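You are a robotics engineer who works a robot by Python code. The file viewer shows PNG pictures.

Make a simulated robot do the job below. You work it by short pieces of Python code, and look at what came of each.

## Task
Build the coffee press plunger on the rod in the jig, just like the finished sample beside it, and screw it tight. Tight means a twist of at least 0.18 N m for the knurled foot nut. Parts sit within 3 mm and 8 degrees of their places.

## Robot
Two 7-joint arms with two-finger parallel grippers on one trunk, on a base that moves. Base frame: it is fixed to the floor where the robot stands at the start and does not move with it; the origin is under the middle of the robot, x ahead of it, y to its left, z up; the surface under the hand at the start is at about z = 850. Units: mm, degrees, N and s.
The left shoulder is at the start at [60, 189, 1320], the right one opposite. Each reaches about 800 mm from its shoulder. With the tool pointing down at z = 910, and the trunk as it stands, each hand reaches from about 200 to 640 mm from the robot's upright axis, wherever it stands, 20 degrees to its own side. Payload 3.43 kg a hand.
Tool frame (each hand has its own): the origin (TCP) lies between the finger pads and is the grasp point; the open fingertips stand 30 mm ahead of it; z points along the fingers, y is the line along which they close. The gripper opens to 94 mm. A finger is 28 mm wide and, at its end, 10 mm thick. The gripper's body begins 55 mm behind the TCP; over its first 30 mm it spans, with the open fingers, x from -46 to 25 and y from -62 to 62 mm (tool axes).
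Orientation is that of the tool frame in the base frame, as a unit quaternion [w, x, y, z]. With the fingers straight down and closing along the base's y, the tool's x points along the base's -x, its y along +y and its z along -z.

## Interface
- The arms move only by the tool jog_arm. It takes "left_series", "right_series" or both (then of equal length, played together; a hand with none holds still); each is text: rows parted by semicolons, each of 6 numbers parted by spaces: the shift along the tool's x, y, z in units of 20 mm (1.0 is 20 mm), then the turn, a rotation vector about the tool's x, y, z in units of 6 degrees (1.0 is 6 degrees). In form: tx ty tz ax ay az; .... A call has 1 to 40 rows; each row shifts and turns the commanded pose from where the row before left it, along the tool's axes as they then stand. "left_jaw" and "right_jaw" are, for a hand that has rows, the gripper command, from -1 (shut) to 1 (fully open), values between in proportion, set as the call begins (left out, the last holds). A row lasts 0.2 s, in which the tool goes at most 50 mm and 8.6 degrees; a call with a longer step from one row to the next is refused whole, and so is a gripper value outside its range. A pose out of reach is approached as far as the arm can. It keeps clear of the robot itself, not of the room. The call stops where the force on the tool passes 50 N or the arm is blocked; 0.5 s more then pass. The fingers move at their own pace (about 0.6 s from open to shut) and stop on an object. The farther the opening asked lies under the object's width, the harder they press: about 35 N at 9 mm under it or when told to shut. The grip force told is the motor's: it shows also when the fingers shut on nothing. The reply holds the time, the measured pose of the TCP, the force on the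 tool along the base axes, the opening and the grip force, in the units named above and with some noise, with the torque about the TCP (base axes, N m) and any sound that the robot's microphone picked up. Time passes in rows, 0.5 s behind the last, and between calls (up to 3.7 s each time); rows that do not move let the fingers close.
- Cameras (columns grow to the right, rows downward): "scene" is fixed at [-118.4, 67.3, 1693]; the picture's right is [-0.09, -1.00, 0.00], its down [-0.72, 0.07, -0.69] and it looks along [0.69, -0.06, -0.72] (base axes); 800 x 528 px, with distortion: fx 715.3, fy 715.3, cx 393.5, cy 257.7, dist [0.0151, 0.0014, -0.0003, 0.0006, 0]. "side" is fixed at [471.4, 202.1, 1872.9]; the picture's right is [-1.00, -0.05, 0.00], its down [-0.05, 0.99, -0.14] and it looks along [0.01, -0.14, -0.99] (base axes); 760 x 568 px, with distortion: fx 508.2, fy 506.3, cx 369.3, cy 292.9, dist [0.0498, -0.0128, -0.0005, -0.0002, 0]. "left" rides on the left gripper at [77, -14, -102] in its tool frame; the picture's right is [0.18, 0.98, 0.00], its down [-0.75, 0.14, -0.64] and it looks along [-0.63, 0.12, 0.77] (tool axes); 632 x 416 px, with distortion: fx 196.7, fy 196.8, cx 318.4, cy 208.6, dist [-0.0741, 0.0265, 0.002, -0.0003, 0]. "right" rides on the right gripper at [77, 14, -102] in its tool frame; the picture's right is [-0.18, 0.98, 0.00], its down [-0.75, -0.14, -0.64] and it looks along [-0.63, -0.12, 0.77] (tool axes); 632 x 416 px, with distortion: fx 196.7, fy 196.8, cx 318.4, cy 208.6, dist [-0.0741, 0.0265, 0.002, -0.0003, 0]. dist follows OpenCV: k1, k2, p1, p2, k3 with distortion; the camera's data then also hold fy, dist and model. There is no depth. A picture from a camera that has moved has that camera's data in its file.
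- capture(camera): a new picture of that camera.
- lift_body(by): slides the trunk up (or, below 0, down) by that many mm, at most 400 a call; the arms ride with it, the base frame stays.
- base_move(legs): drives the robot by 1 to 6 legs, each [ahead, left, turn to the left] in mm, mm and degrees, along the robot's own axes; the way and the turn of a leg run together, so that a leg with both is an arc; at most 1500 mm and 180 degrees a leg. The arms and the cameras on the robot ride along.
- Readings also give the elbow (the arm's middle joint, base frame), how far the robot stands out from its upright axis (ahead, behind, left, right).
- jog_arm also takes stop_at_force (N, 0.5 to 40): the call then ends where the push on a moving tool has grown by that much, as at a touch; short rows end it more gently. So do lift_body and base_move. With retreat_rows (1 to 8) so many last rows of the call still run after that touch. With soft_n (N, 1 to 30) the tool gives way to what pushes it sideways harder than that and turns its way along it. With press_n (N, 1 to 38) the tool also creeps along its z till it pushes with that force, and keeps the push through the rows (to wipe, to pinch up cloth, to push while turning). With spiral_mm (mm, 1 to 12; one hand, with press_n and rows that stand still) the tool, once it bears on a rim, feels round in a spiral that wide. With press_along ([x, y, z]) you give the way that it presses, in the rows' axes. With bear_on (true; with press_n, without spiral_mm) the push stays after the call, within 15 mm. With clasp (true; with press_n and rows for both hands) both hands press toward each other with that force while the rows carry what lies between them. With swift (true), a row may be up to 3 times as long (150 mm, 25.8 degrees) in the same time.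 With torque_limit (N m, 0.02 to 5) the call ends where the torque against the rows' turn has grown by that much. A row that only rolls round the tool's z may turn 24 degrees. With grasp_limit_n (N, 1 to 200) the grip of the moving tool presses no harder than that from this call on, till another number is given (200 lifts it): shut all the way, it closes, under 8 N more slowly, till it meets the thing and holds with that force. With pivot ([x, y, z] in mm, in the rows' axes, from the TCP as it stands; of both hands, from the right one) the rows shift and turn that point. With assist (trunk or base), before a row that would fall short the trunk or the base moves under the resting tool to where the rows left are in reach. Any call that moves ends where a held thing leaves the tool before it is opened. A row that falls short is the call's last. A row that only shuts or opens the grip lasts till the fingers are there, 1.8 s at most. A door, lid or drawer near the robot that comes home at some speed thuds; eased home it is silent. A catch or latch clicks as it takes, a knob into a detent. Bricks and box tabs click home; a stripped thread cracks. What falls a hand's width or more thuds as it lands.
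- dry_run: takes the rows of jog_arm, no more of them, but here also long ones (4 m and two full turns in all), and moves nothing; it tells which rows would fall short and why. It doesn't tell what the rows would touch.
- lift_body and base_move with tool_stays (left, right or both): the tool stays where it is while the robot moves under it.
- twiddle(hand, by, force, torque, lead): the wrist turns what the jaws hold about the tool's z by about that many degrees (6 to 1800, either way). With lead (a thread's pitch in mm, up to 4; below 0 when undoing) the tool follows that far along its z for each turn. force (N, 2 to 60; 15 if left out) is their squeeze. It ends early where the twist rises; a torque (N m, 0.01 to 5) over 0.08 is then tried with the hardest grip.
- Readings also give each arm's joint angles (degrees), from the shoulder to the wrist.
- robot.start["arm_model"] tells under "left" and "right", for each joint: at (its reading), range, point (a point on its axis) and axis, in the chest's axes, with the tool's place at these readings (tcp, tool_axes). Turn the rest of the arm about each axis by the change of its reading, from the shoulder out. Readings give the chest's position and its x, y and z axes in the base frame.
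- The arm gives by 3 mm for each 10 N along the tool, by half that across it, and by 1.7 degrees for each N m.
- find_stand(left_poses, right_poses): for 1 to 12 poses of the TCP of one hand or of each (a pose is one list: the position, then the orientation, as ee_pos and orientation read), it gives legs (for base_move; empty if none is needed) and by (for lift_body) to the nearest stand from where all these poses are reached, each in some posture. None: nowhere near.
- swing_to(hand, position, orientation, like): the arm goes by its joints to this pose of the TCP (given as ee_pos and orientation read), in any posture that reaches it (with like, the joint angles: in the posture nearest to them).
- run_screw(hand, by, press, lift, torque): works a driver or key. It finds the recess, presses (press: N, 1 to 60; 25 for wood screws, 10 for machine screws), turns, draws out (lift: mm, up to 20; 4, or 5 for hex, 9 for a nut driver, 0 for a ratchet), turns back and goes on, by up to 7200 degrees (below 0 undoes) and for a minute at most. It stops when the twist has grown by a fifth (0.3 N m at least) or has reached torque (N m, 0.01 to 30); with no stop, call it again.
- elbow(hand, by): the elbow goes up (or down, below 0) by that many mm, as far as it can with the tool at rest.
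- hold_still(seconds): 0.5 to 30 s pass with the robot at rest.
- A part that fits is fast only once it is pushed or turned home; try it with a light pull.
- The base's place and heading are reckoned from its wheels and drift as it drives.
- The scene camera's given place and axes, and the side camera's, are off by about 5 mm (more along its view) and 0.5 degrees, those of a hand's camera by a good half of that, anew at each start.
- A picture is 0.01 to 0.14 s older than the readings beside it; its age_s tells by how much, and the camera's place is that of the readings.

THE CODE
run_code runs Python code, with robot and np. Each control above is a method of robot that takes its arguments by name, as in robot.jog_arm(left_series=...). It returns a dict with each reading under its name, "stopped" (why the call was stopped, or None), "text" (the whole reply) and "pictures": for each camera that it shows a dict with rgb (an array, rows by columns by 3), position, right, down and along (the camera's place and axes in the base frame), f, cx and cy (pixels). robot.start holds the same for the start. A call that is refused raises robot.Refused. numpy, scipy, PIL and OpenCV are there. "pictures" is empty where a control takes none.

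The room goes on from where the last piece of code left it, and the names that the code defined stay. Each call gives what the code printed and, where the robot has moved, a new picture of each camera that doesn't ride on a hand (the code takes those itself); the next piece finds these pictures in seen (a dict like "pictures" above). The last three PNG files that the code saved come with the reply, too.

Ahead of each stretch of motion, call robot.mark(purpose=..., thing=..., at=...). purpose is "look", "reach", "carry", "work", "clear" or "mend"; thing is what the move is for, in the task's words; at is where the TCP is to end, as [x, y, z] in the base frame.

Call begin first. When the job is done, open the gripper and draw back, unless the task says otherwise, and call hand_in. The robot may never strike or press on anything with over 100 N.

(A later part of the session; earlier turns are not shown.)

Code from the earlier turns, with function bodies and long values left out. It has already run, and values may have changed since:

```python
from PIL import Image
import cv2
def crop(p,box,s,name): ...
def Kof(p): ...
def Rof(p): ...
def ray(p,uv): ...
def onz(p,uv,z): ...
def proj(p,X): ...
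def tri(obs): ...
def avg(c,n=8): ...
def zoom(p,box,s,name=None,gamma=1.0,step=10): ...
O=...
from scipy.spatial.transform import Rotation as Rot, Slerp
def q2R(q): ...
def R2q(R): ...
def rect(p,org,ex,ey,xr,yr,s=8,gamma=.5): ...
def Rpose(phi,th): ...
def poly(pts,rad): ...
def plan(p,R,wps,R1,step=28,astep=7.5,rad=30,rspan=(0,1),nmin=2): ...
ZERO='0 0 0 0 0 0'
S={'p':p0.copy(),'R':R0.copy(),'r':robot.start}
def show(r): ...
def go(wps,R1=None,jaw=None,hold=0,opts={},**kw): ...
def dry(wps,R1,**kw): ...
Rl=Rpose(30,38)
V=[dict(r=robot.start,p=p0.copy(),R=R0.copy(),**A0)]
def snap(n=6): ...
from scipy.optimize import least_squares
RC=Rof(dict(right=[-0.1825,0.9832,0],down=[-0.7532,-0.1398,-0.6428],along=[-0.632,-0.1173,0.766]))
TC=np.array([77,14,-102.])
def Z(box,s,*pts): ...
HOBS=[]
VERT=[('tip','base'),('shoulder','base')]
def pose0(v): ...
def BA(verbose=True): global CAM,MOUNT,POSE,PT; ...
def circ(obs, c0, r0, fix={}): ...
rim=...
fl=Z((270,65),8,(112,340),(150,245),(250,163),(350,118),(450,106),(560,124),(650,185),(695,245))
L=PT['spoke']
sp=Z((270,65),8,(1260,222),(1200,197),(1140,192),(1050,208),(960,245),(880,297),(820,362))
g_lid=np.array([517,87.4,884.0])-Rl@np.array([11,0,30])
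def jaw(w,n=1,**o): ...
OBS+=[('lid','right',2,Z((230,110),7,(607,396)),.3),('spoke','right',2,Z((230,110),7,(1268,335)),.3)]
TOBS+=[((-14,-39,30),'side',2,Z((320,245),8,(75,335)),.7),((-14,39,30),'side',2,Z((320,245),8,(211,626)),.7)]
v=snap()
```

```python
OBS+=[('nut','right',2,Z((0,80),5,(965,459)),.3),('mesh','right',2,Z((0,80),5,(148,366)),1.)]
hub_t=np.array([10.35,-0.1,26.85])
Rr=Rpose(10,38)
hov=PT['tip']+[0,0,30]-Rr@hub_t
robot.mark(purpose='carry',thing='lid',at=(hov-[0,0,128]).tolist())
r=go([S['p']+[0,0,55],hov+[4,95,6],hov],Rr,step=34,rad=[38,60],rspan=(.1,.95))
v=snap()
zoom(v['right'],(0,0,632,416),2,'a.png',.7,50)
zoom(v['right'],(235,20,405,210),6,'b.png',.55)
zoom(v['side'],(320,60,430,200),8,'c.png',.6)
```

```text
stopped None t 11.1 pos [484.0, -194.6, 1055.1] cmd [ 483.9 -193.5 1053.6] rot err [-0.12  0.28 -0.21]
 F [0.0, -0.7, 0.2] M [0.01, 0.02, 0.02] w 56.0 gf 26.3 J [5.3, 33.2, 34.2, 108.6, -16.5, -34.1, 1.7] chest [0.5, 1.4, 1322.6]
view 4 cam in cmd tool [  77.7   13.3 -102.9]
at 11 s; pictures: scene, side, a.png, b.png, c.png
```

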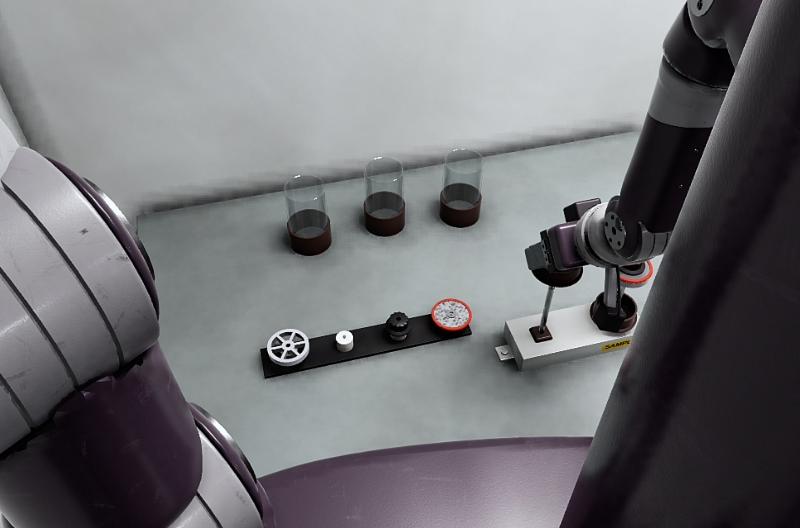

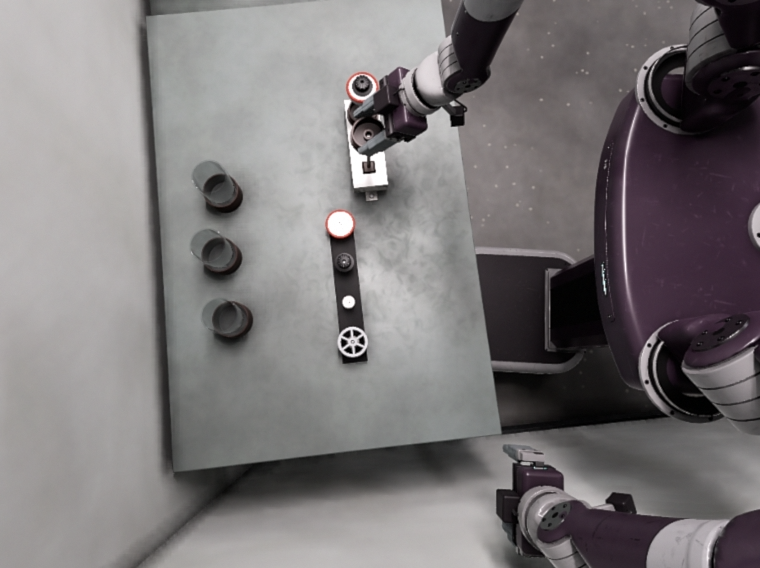

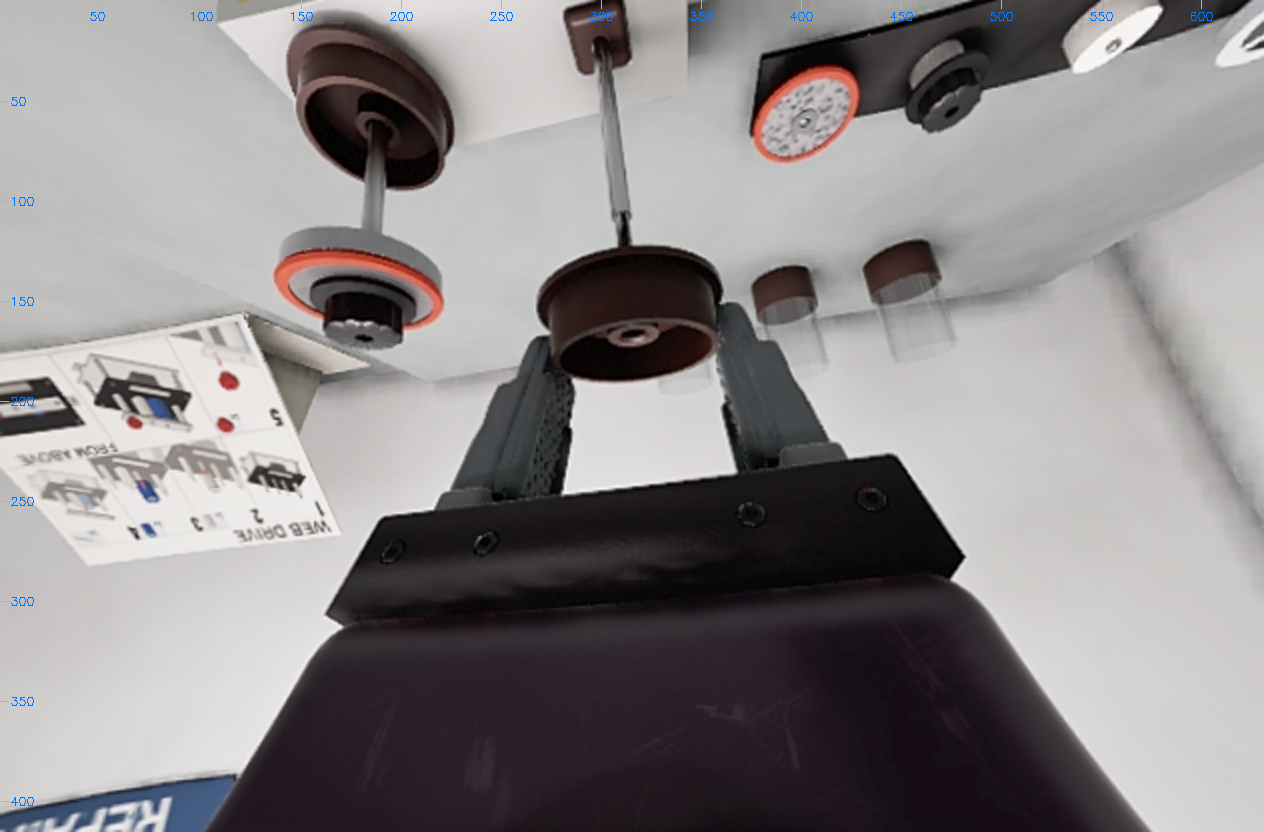

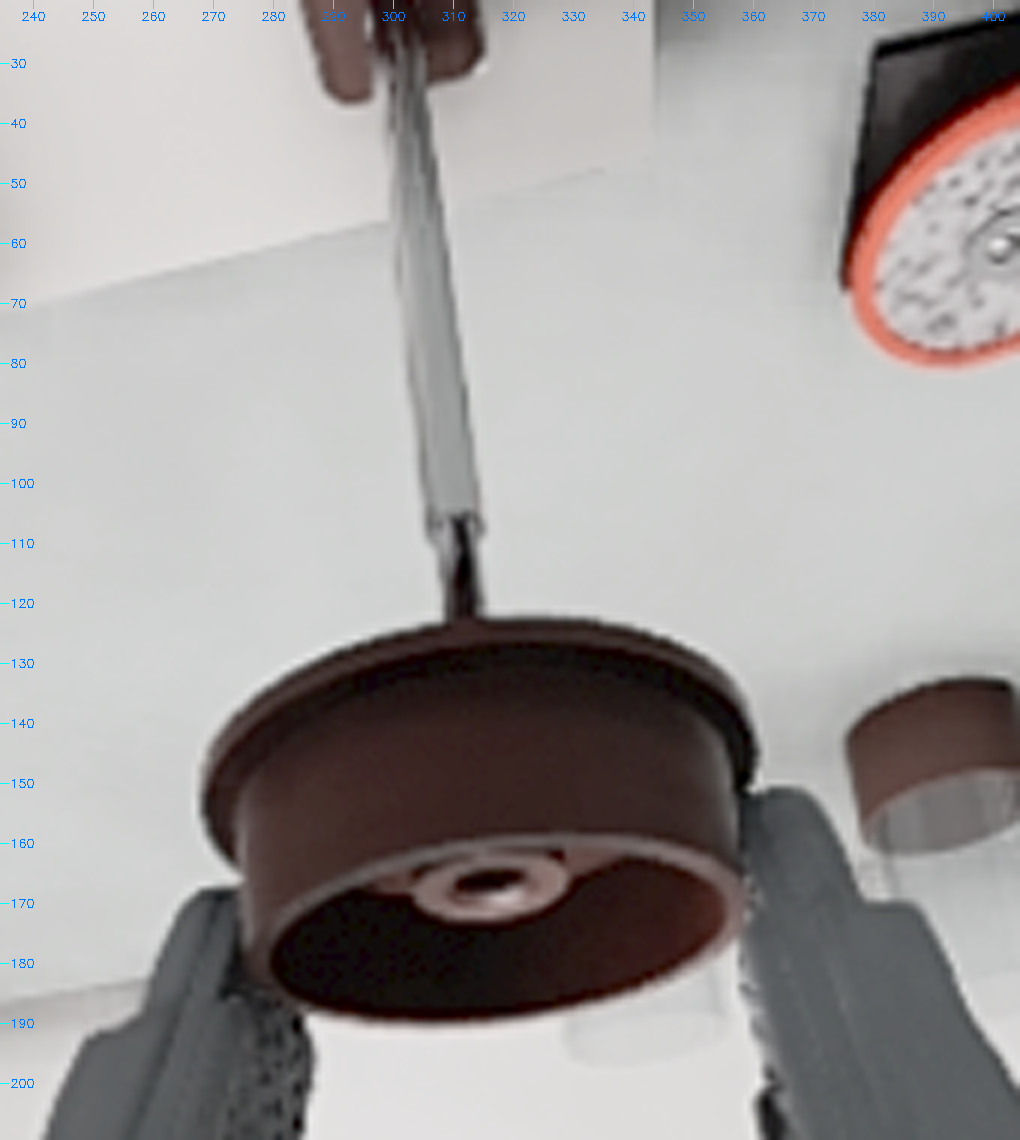

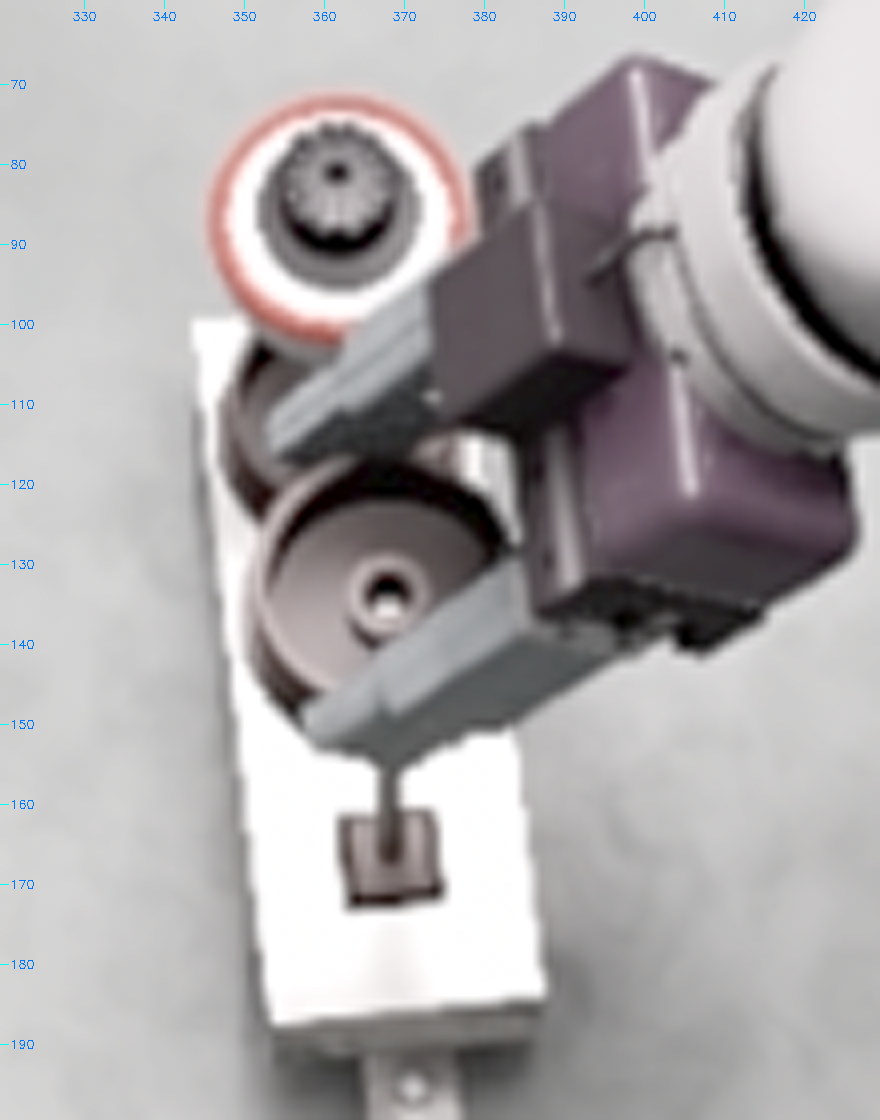

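```python
zoom(v['right'],(270,0,350,130),9,'a.png',.8)
zoom(v['right'],(365,0,585,90),7,'b.png',.6)
zoom(v['right'],(125,0,235,185),6,'c.png',.6)
```

```text
at 11 s; pictures: a.png, b.png, c.png
```

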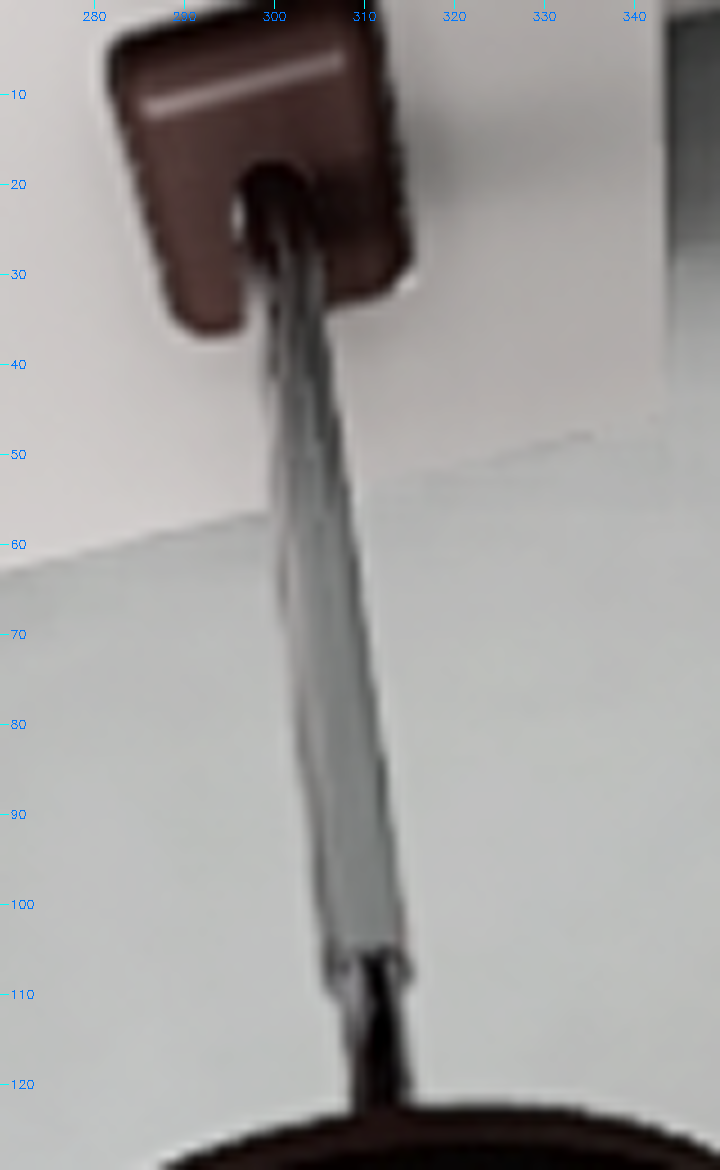

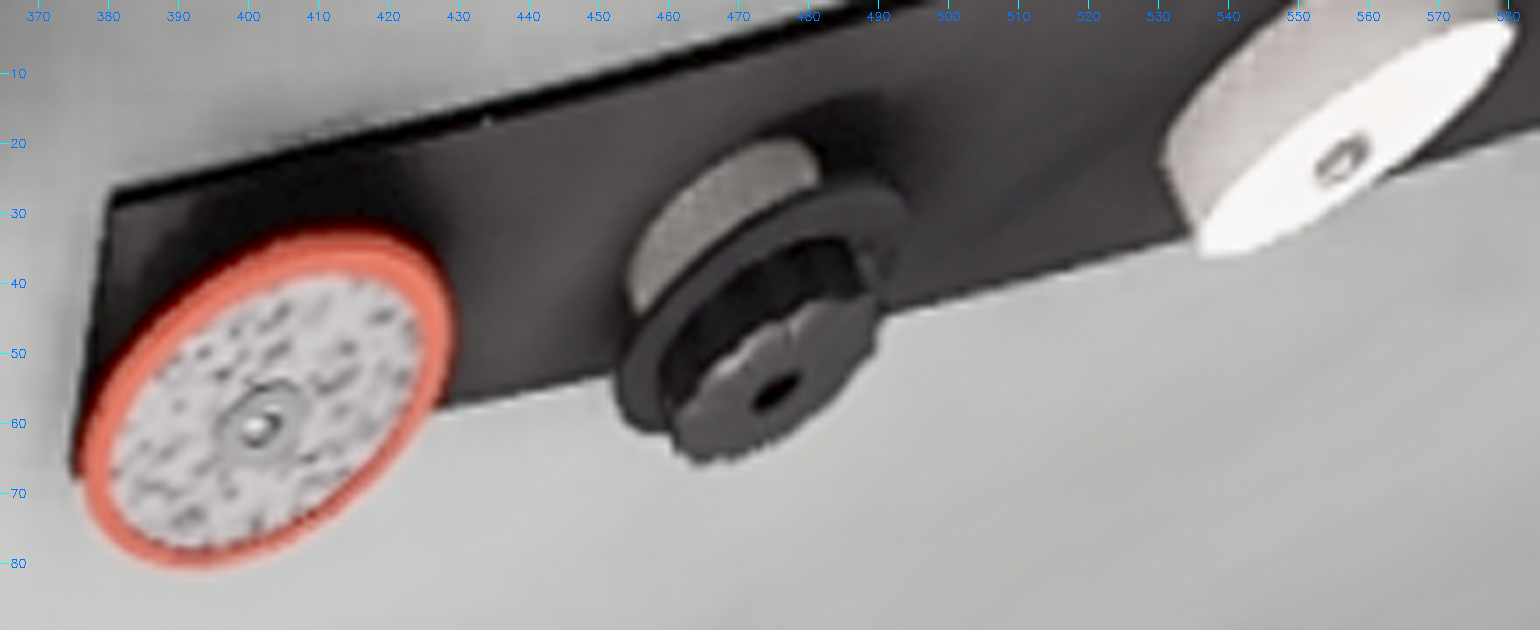

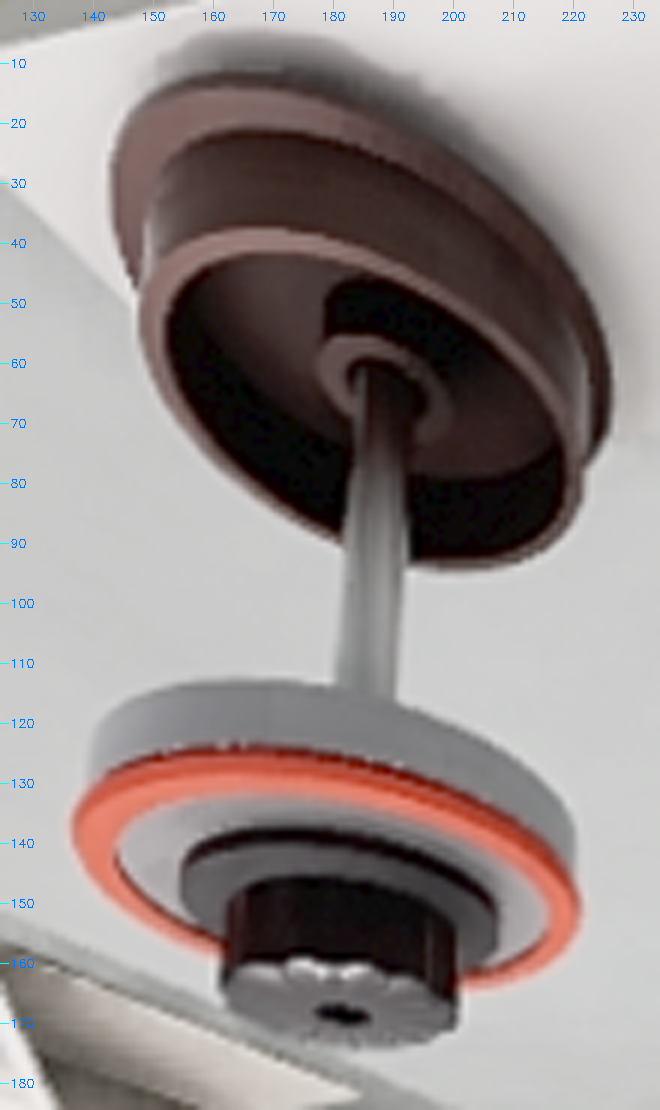

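```python
def pose0(v):
    r=v['r']; Rr=q2R(r['right_orientation'])
    R=Rot.from_matrix([v['R'],Rr]).mean(weights=[.4,.6]).as_matrix()
    pc=v['right']['position']-R@np.array([77.2,14.4,-101.8])
    return .4*v['p']+.3*np.array(r['right_ee_pos'])+.3*pc,R
OBS+=[('base','right',4,Z((270,0),9,(274,192)),.5),('shoulder','right',4,Z((270,0),9,(368,972)),.4),('mesh','right',4,Z((365,0),7,(262,424)),.4),('nut','right',4,Z((365,0),7,(776,391)),.4),
('rack_nr','right',4,Z((365,0),7,(110,208)),.7),('snut','right',4,Z((125,0),6,(341,1013)),.4),('jig_far','right',4,Z((270,0),9,(666,415)),.8)]
HOBS+=[('h_lid','right',4,(316.5,167.0),.3),('h_lid','side',4,(368.0,133.5),.3),('h_lid','right',3,Z((230,110),7,(607,403)),.3),('h_lid','side',3,(347.8,300.4),.3)]
OBS+=[('lid','right',3,Z((230,110),7,(607,403)),.5),('spoke','right',3,Z((230,110),7,(1262,342)),.3)]
BA()
pp,R=POSE[4];h=pp+R@PT['h_lid'];print('hub',h,'tip-hub',PT['tip']-h,'sh-hub',PT['shoulder']-h)
def circ3(p,uvs,c0,r,n0,prior={}):
    # free 3d circle with known radius
    def frame(x):
        n=n0+np.array([x[3],x[4],0]);return x[:3],n/np.linalg.norm(n)
    rays=[ray(p,uv) for uv in uvs]
    def res(x):
        c,n=frame(x)
        return np.array([np.linalg.norm(o+d*((c-o)@n)/(d@n)-c)-r for o,d in rays])
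    s=least_squares(res,np.r_[c0,0,0]);c,n=frame(s.x);return c.round(2),np.degrees(n[:2]).round(2),np.std(s.fun).round(2)
def overlay(p,box,s,circles,name,gamma=.6,lines=[]):
    a=zoom(p,box,s,None,gamma)
    for c,r in circles:
        t=np.linspace(0,2*np.pi,48,endpoint=False);uv=proj(p,np.array(c)+r*np.c_[np.cos(t),np.sin(t),0*t])
        for q in (uv-box[:2]+.5)*s: cv2.circle(a,(int(round(q[0])),int(round(q[1]))),1,(0,255,0),-1)
    Image.fromarray(a).save(name)
overlay(CAM['right',4],(255,80,375,200),9,[(h,8),(h+[0,0,8.3],28.3),(h-[0,0,13],32.2),(PT['shoulder'],4),(PT['tip'],2.5),(h-[0,0,h[2]-PT['shoulder'][2]-8],2.5)],'a.png')
overlay(CAM['side',4],(340,105,400,180),12,[(h,8),(h+[0,0,8.3],28.3),(PT['base'],4)],'b.png')
zoom(V[4]['scene'],(590,240,670,340),10,'c.png',.8)
```

```text
cost 24.7 n 101 mount [-0.96 -0.48  4.7  -0.    0.66 -0.22] scene [ 0.98 -1.7  -5.74 -0.36  0.15 -0.25] side [-3.9   4.01  0.09 -0.22  0.01 -0.22]
  base [ 492.3 -191.7  882.7] [1.  0.5 1.3]
  bolt [ 484.  -140.7  854.7] [1.1 0.6 1.5]
  jig_far [ 521.2 -146.8  877.5] [1.  0.6 1.2]
  jig_near [ 451.7 -158.3  877.2] [1.  0.6 1.4]
  lid [516.9  86.6 887.6] [0.7 0.5 0.6]
  mesh [543.4 -71.3 875.2] [0.8 0.5 0.7]
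  nut [530.5   7.6 888.6] [0.8 0.4 0.6]
  rack_far [521.7 208.6 853.1] [1.3 0.9 2.1]
  rack_near [472.8 200.3 853.8] [0.8 0.9 1. ]
  rack_nr [524.9 -99.6 850.6] [1.5 0.7 2. ]
  shoulder [ 492.4 -191.8  976.5] [1.  0.5 0.9]
  snut [ 510.7 -301.5 1007.1] [1.3 1.  1. ]
  spoke [503.6 165.5 880.9] [0.7 0.7 0.6]
  tip [ 492.3 -191.6  996.7] [1.  0.6 1.3]
  h_lid [ 9.3 -0.4 27.3] [0.4 0.2 0.8]
  view 0 true-cmd [ 0.59  0.69 -0.38] [ 0.   -0.09  0.08]
  view 1 true-cmd [-0.3  -1.08 -1.32] [-0.14  0.06 -0.15]
  view 2 true-cmd [ 0.68 -0.01  0.86] [-0.08  0.02 -0.12]
  view 3 true-cmd [-0.17 -0.28  0.52] [-0.03  0.18 -0.03]
  view 4 true-cmd [-0.43 -0.75  0.3 ] [-0.07  0.17 -0.11]
  big ('shoulder', 'side', 0) [ 0.  -1.1]
hub [ 492.81691589 -193.01162074 1026.64334978] tip-hub [ -0.47166368   1.38334513 -29.96892108] sh-hub [ -0.44882663   1.21649195 -50.17230107]
at 11 s; pictures: a.png, b.png, c.png
```

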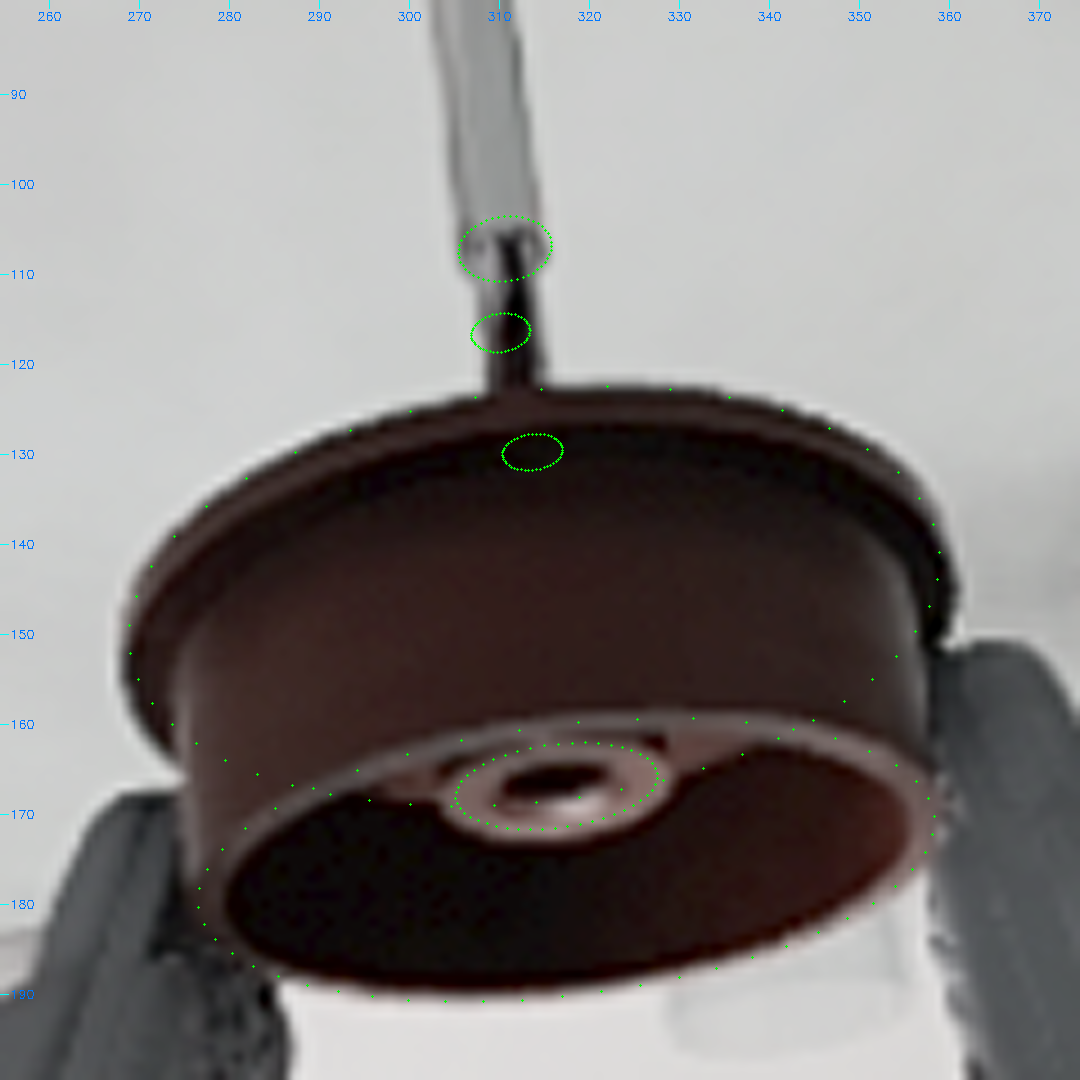

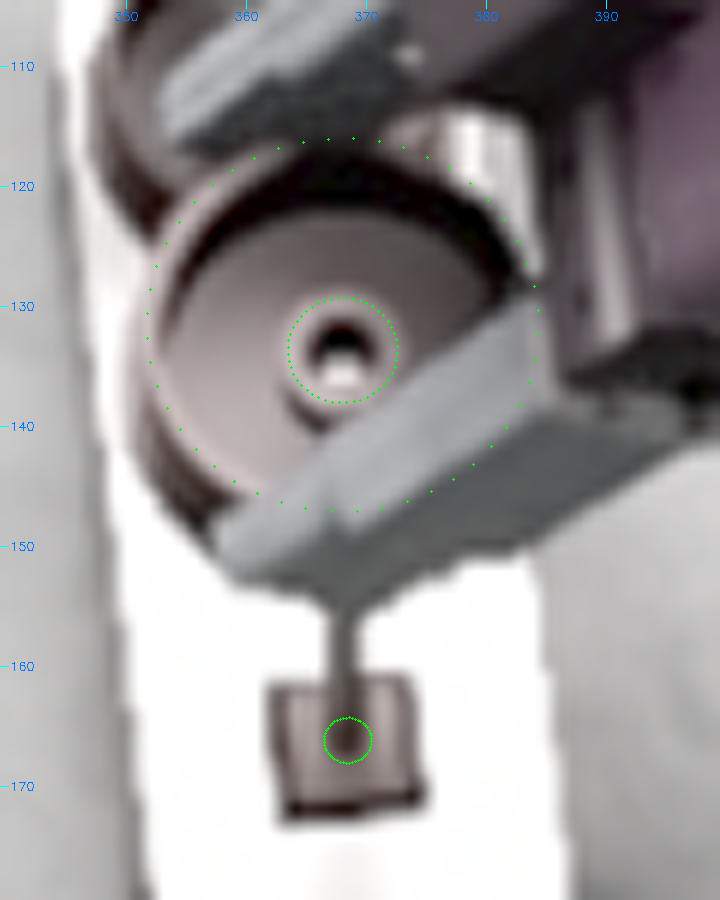

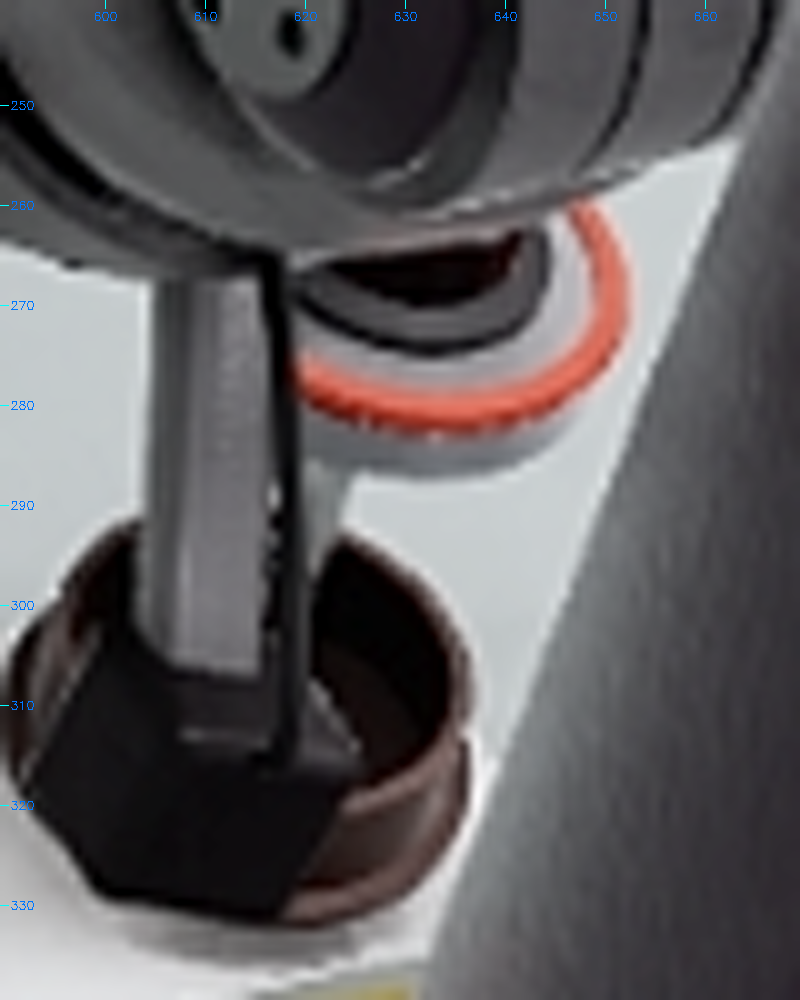

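```python
a=S['p']+[-.45,1.15,0]
r=go([a+[0,0,-10],a+[0,0,-50]],step=6,rad=5,opts=dict(stop_at_force=5))
v=snap()
zoom(v['right'],(255,50,375,220),7,'a.png',.55)
zoom(v['side'],(335,105,405,180),12,'b.png',.6)
zoom(v['right'],(0,0,632,416),2,'c.png',.7,50)
```

```text
stopped None t 14.1 pos [484.1, -193.6, 1003.4] cmd [ 483.4 -192.3 1003.6] rot err [-0.16  0.28 -0.1 ]
 F [0.2, -0.2, -0.1] M [0.04, 0.0, 0.01] w 56.0 gf 26.6 J [5.1, 42.0, 36.9, 101.9, -14.6, -38.7, -0.5] chest [0.7, 1.3, 1322.6]
view 5 cam in cmd tool [  75.9   12.6 -102.1]
at 14 s; pictures: scene, side, a.png, b.png, c.png
```

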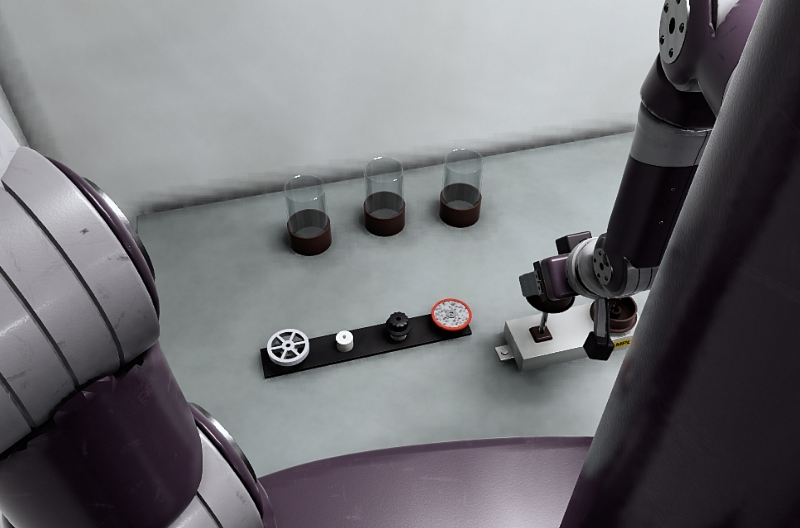

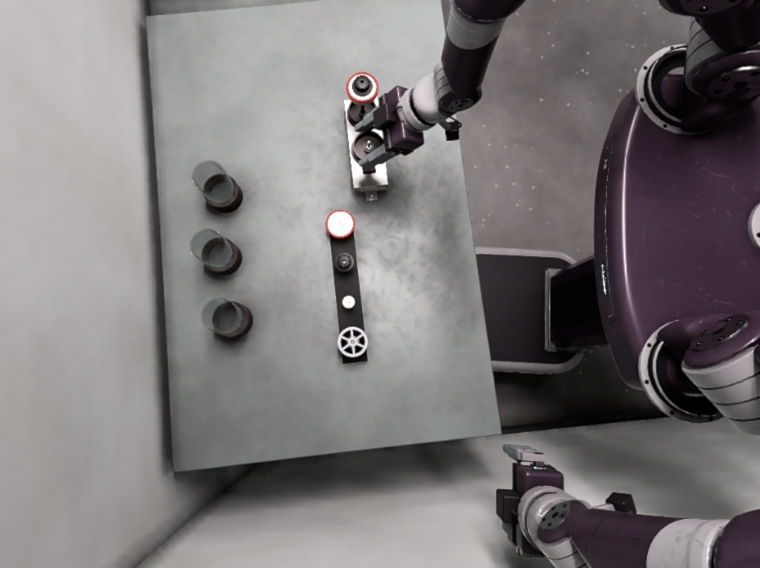

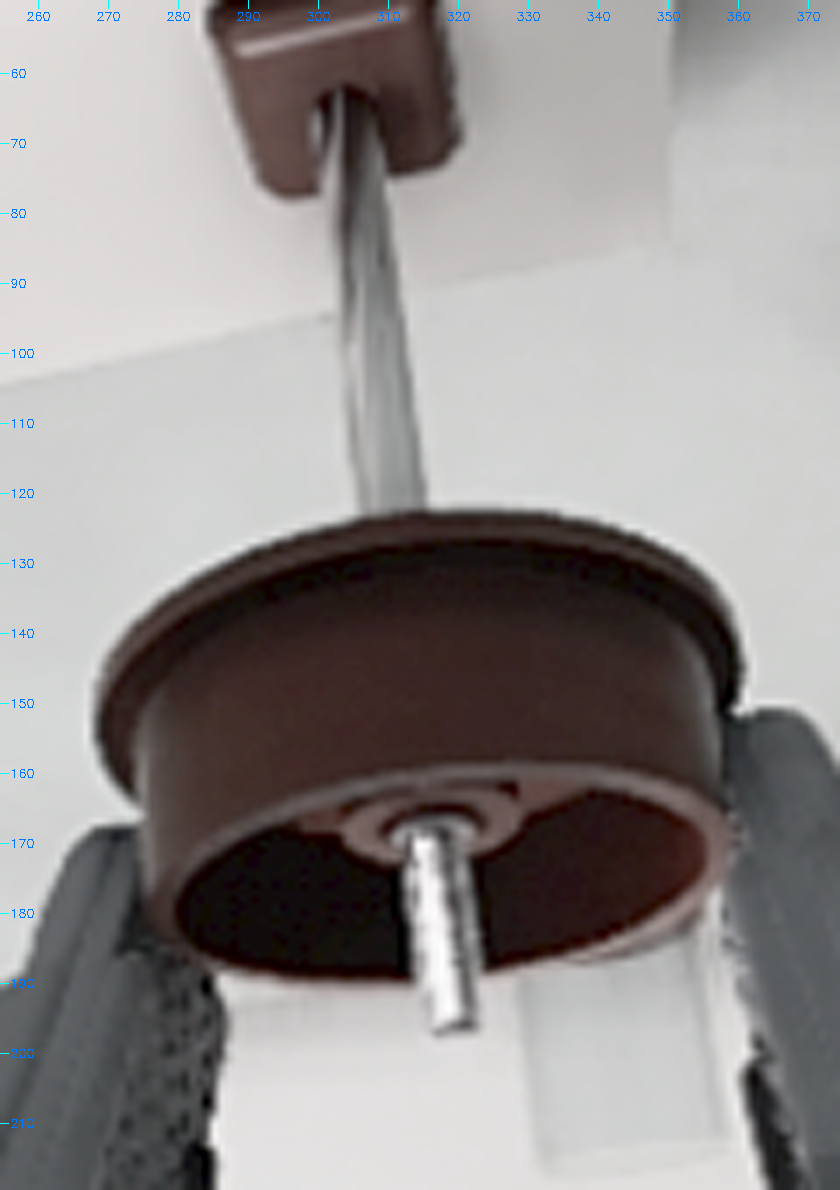

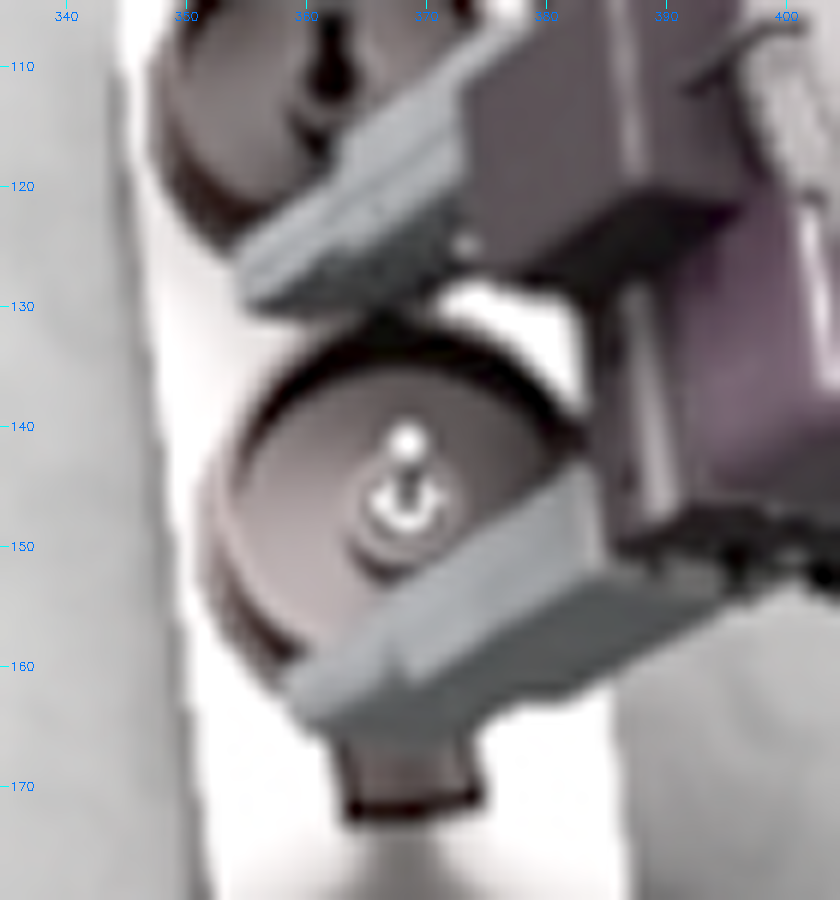

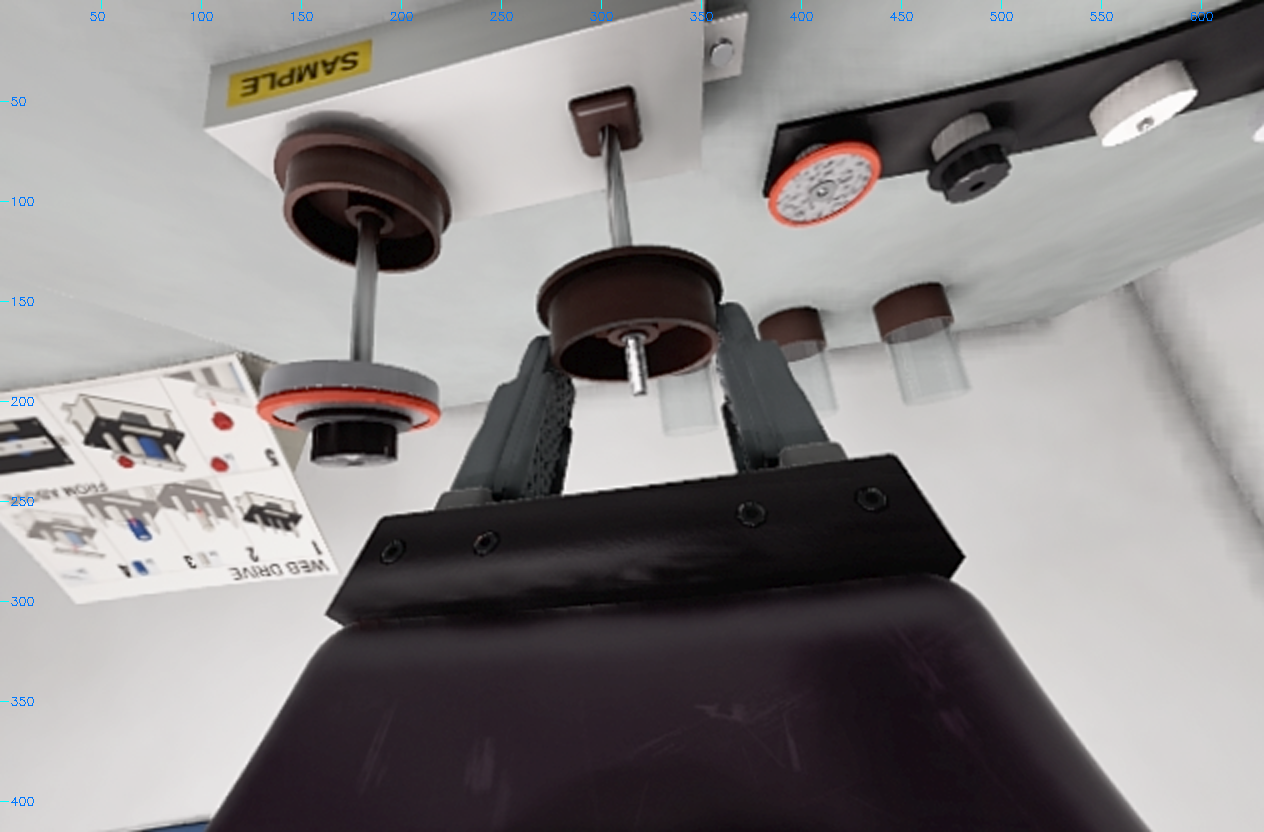

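```python
def steps(ds,hold=0,jaw=None,**o):
    rows=[' '.join('%.4f'%x for x in np.r_[S['R'].T@np.array(d,float)/20,0,0,0]) for d in ds]+[ZERO]*hold
    if jaw is not None: o['right_jaw']=float(np.clip(jaw/47-1,-1,1))
    r=robot.jog_arm(right_series='; '.join(rows),**o)
    S['p']=S['p']+np.sum(ds,0); show(r)
    if r['stopped']: print(r['text'][:400])
    return r
dz=[3]+[5]*13+[4,3,2]+[1.2]*6
r=steps([[0,0,-d] for d in dz],stop_at_force=3)
v=snap()
zoom(v['right'],(0,0,632,416),2,'a.png',.7,50)
zoom(v['right'],(100,90,380,330),5,'b.png',.6)
```

```text
stopped stopped in row 20 (right hand): the force on the tool changed by as much as was asked; the commanded pose now lies on the row's line, as far along as the tool got t 18.5 pos [483.5, -194.6, 927.2] cmd [ 483.4 -192.3  919.4] rot err [-0.12  0.28 -0.21]
 F [0.3, -0.4, -1.0] M [-0.03, -0.02, 0.0] w 56.0 gf 26.8 J [5.0, 56.5, 38.4, 89.9, -13.4, -42.6, -1.9] chest [0.9, 1.2, 1322.6]
time: 18.5
left_ee_pos: [254.1, 367.9, 1135.5]
left_orientation: [-0.001, -0.001, 1.0, -0.001]
left_force: [0.7, -0.3, 0.5]
left_moment: [-0.02, -0.02, 0.0]
left_grip_width: 93.7
left_gripper_force: 0.1
left_joint angles: [42.8, 7.4, 29.3, 124.8, 0.0, 18.6, -42.8]
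left_elbow: [163.6, 285.9, 1586.0]
right_ee_pos: [483.5, -194.6, 927.2]
right_orientation: [0.322, -0.081, 0.943, 0.027]
right_force: [
view 6 cam in cmd tool [  73.1   14.1 -106.8]
at 19 s; pictures: scene, side, a.png, b.png
```

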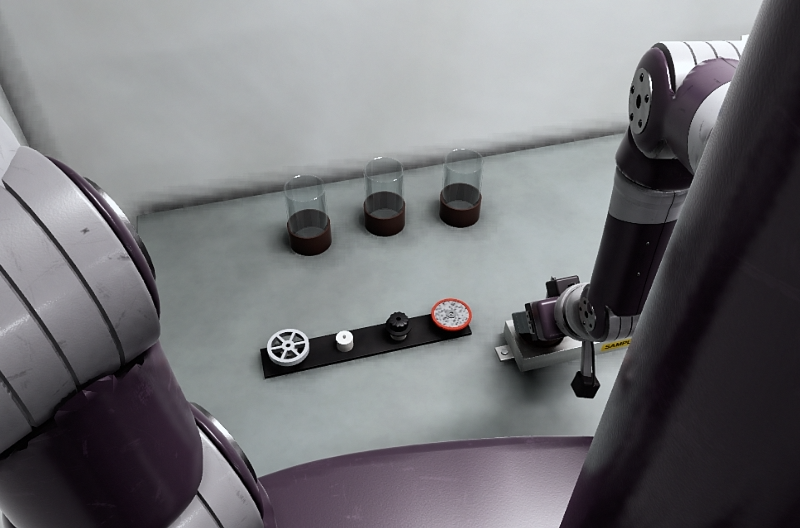

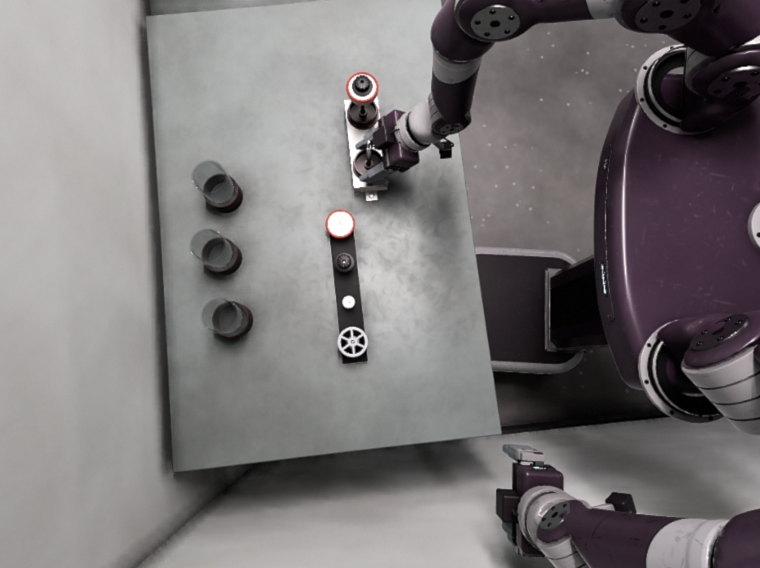

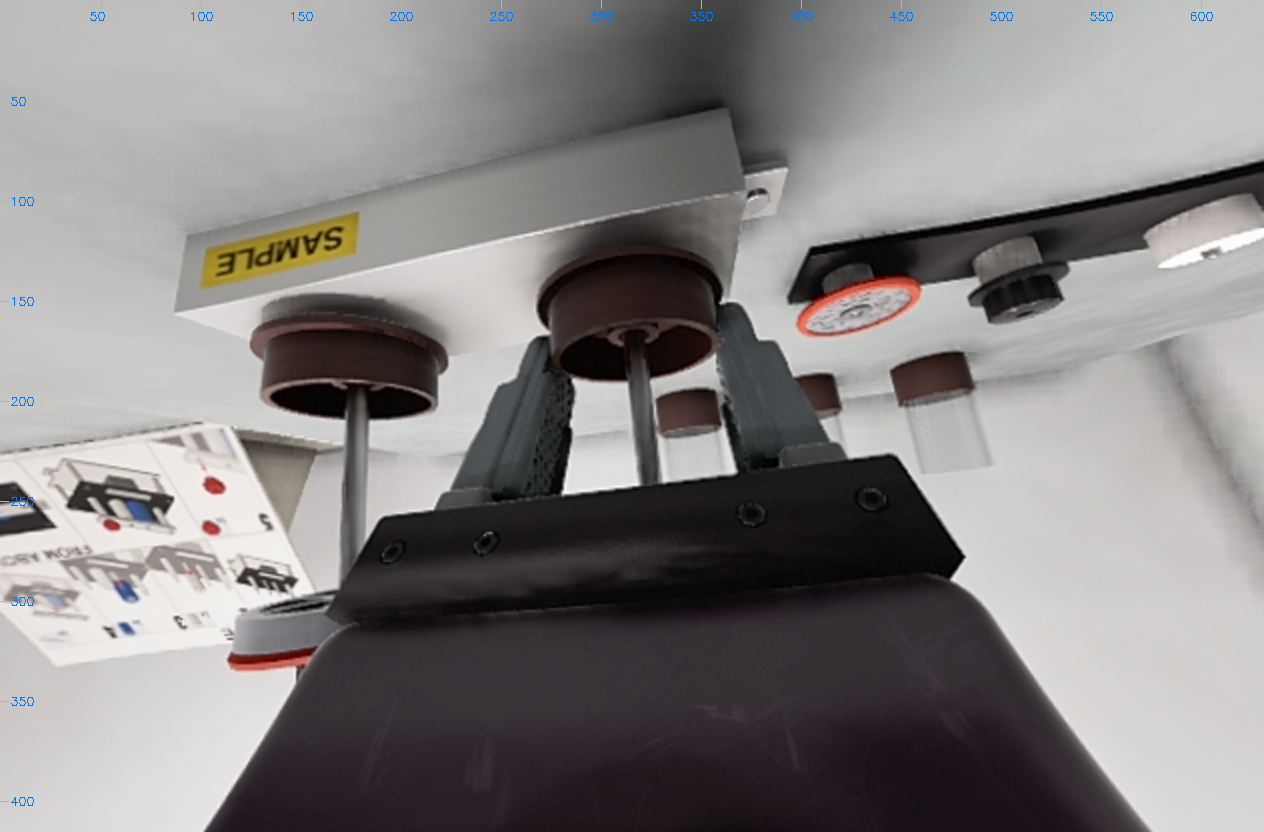

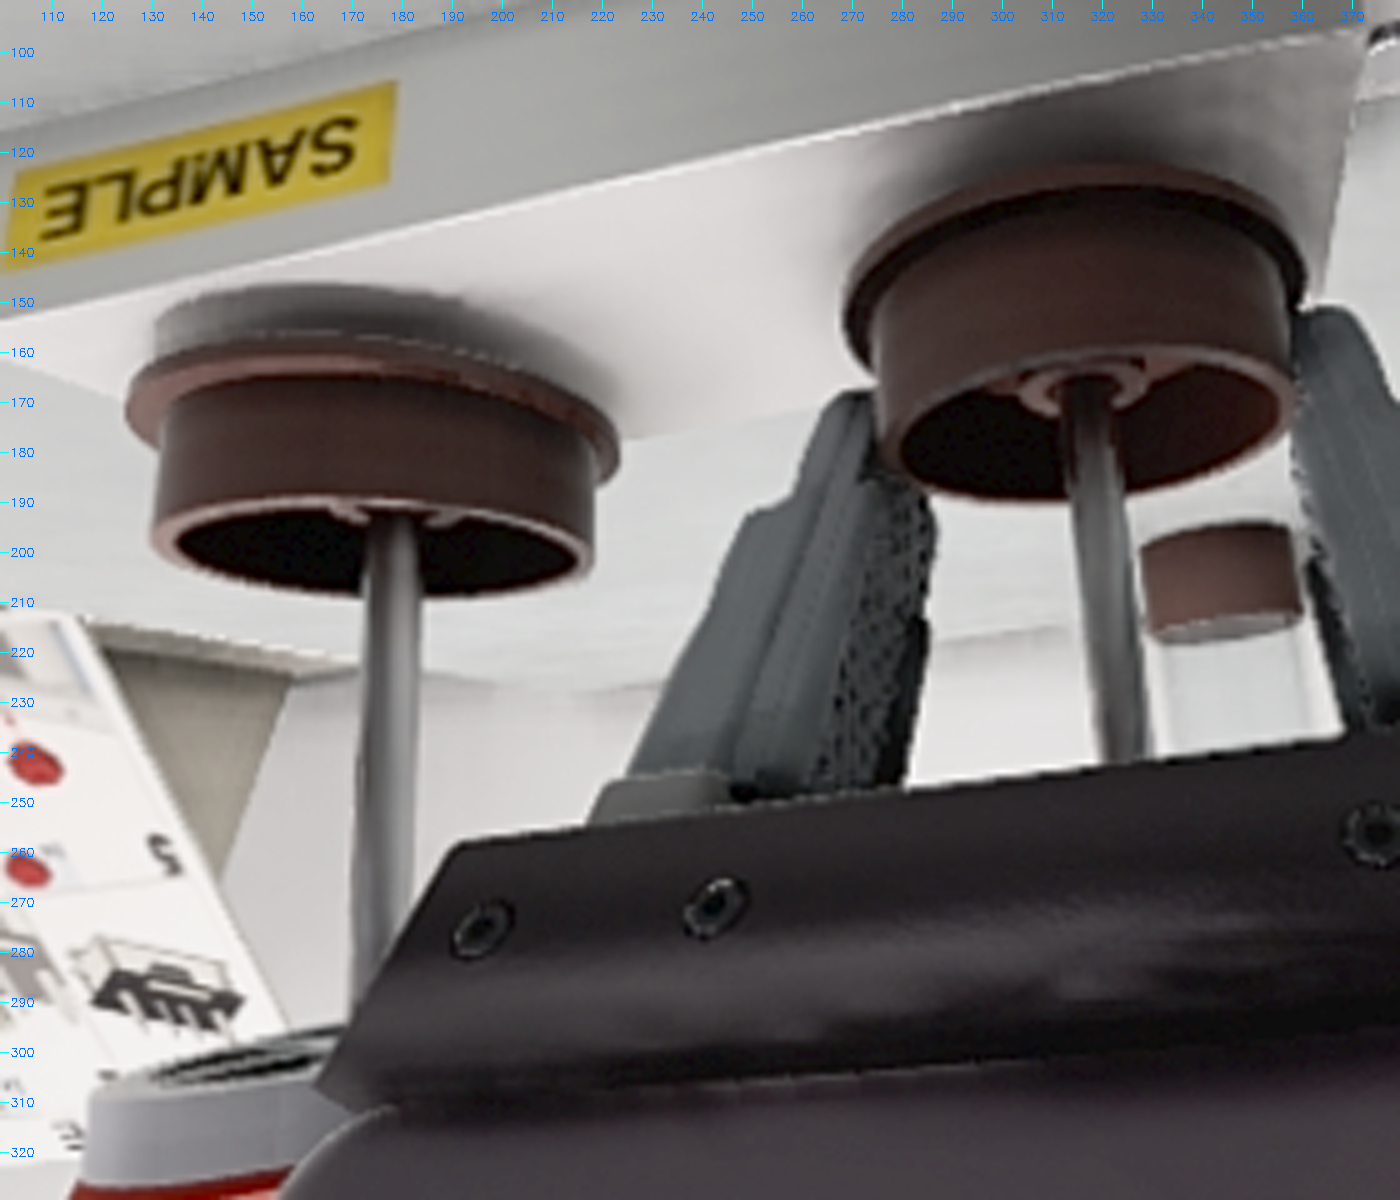

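```python
S['p'][2]=925.9; V[6]['p']=S['p'].copy()
zoom(V[6]['right'],(350,45,540,175),8,'a.png',.7)
zoom(V[5]['right'],(330,0,520,120),8,'b.png',.7)
zoom(V[5]['right'],(115,165,235,245),11,'c.png',.6)
```

```text
at 19 s; pictures: a.png, b.png, c.png
```

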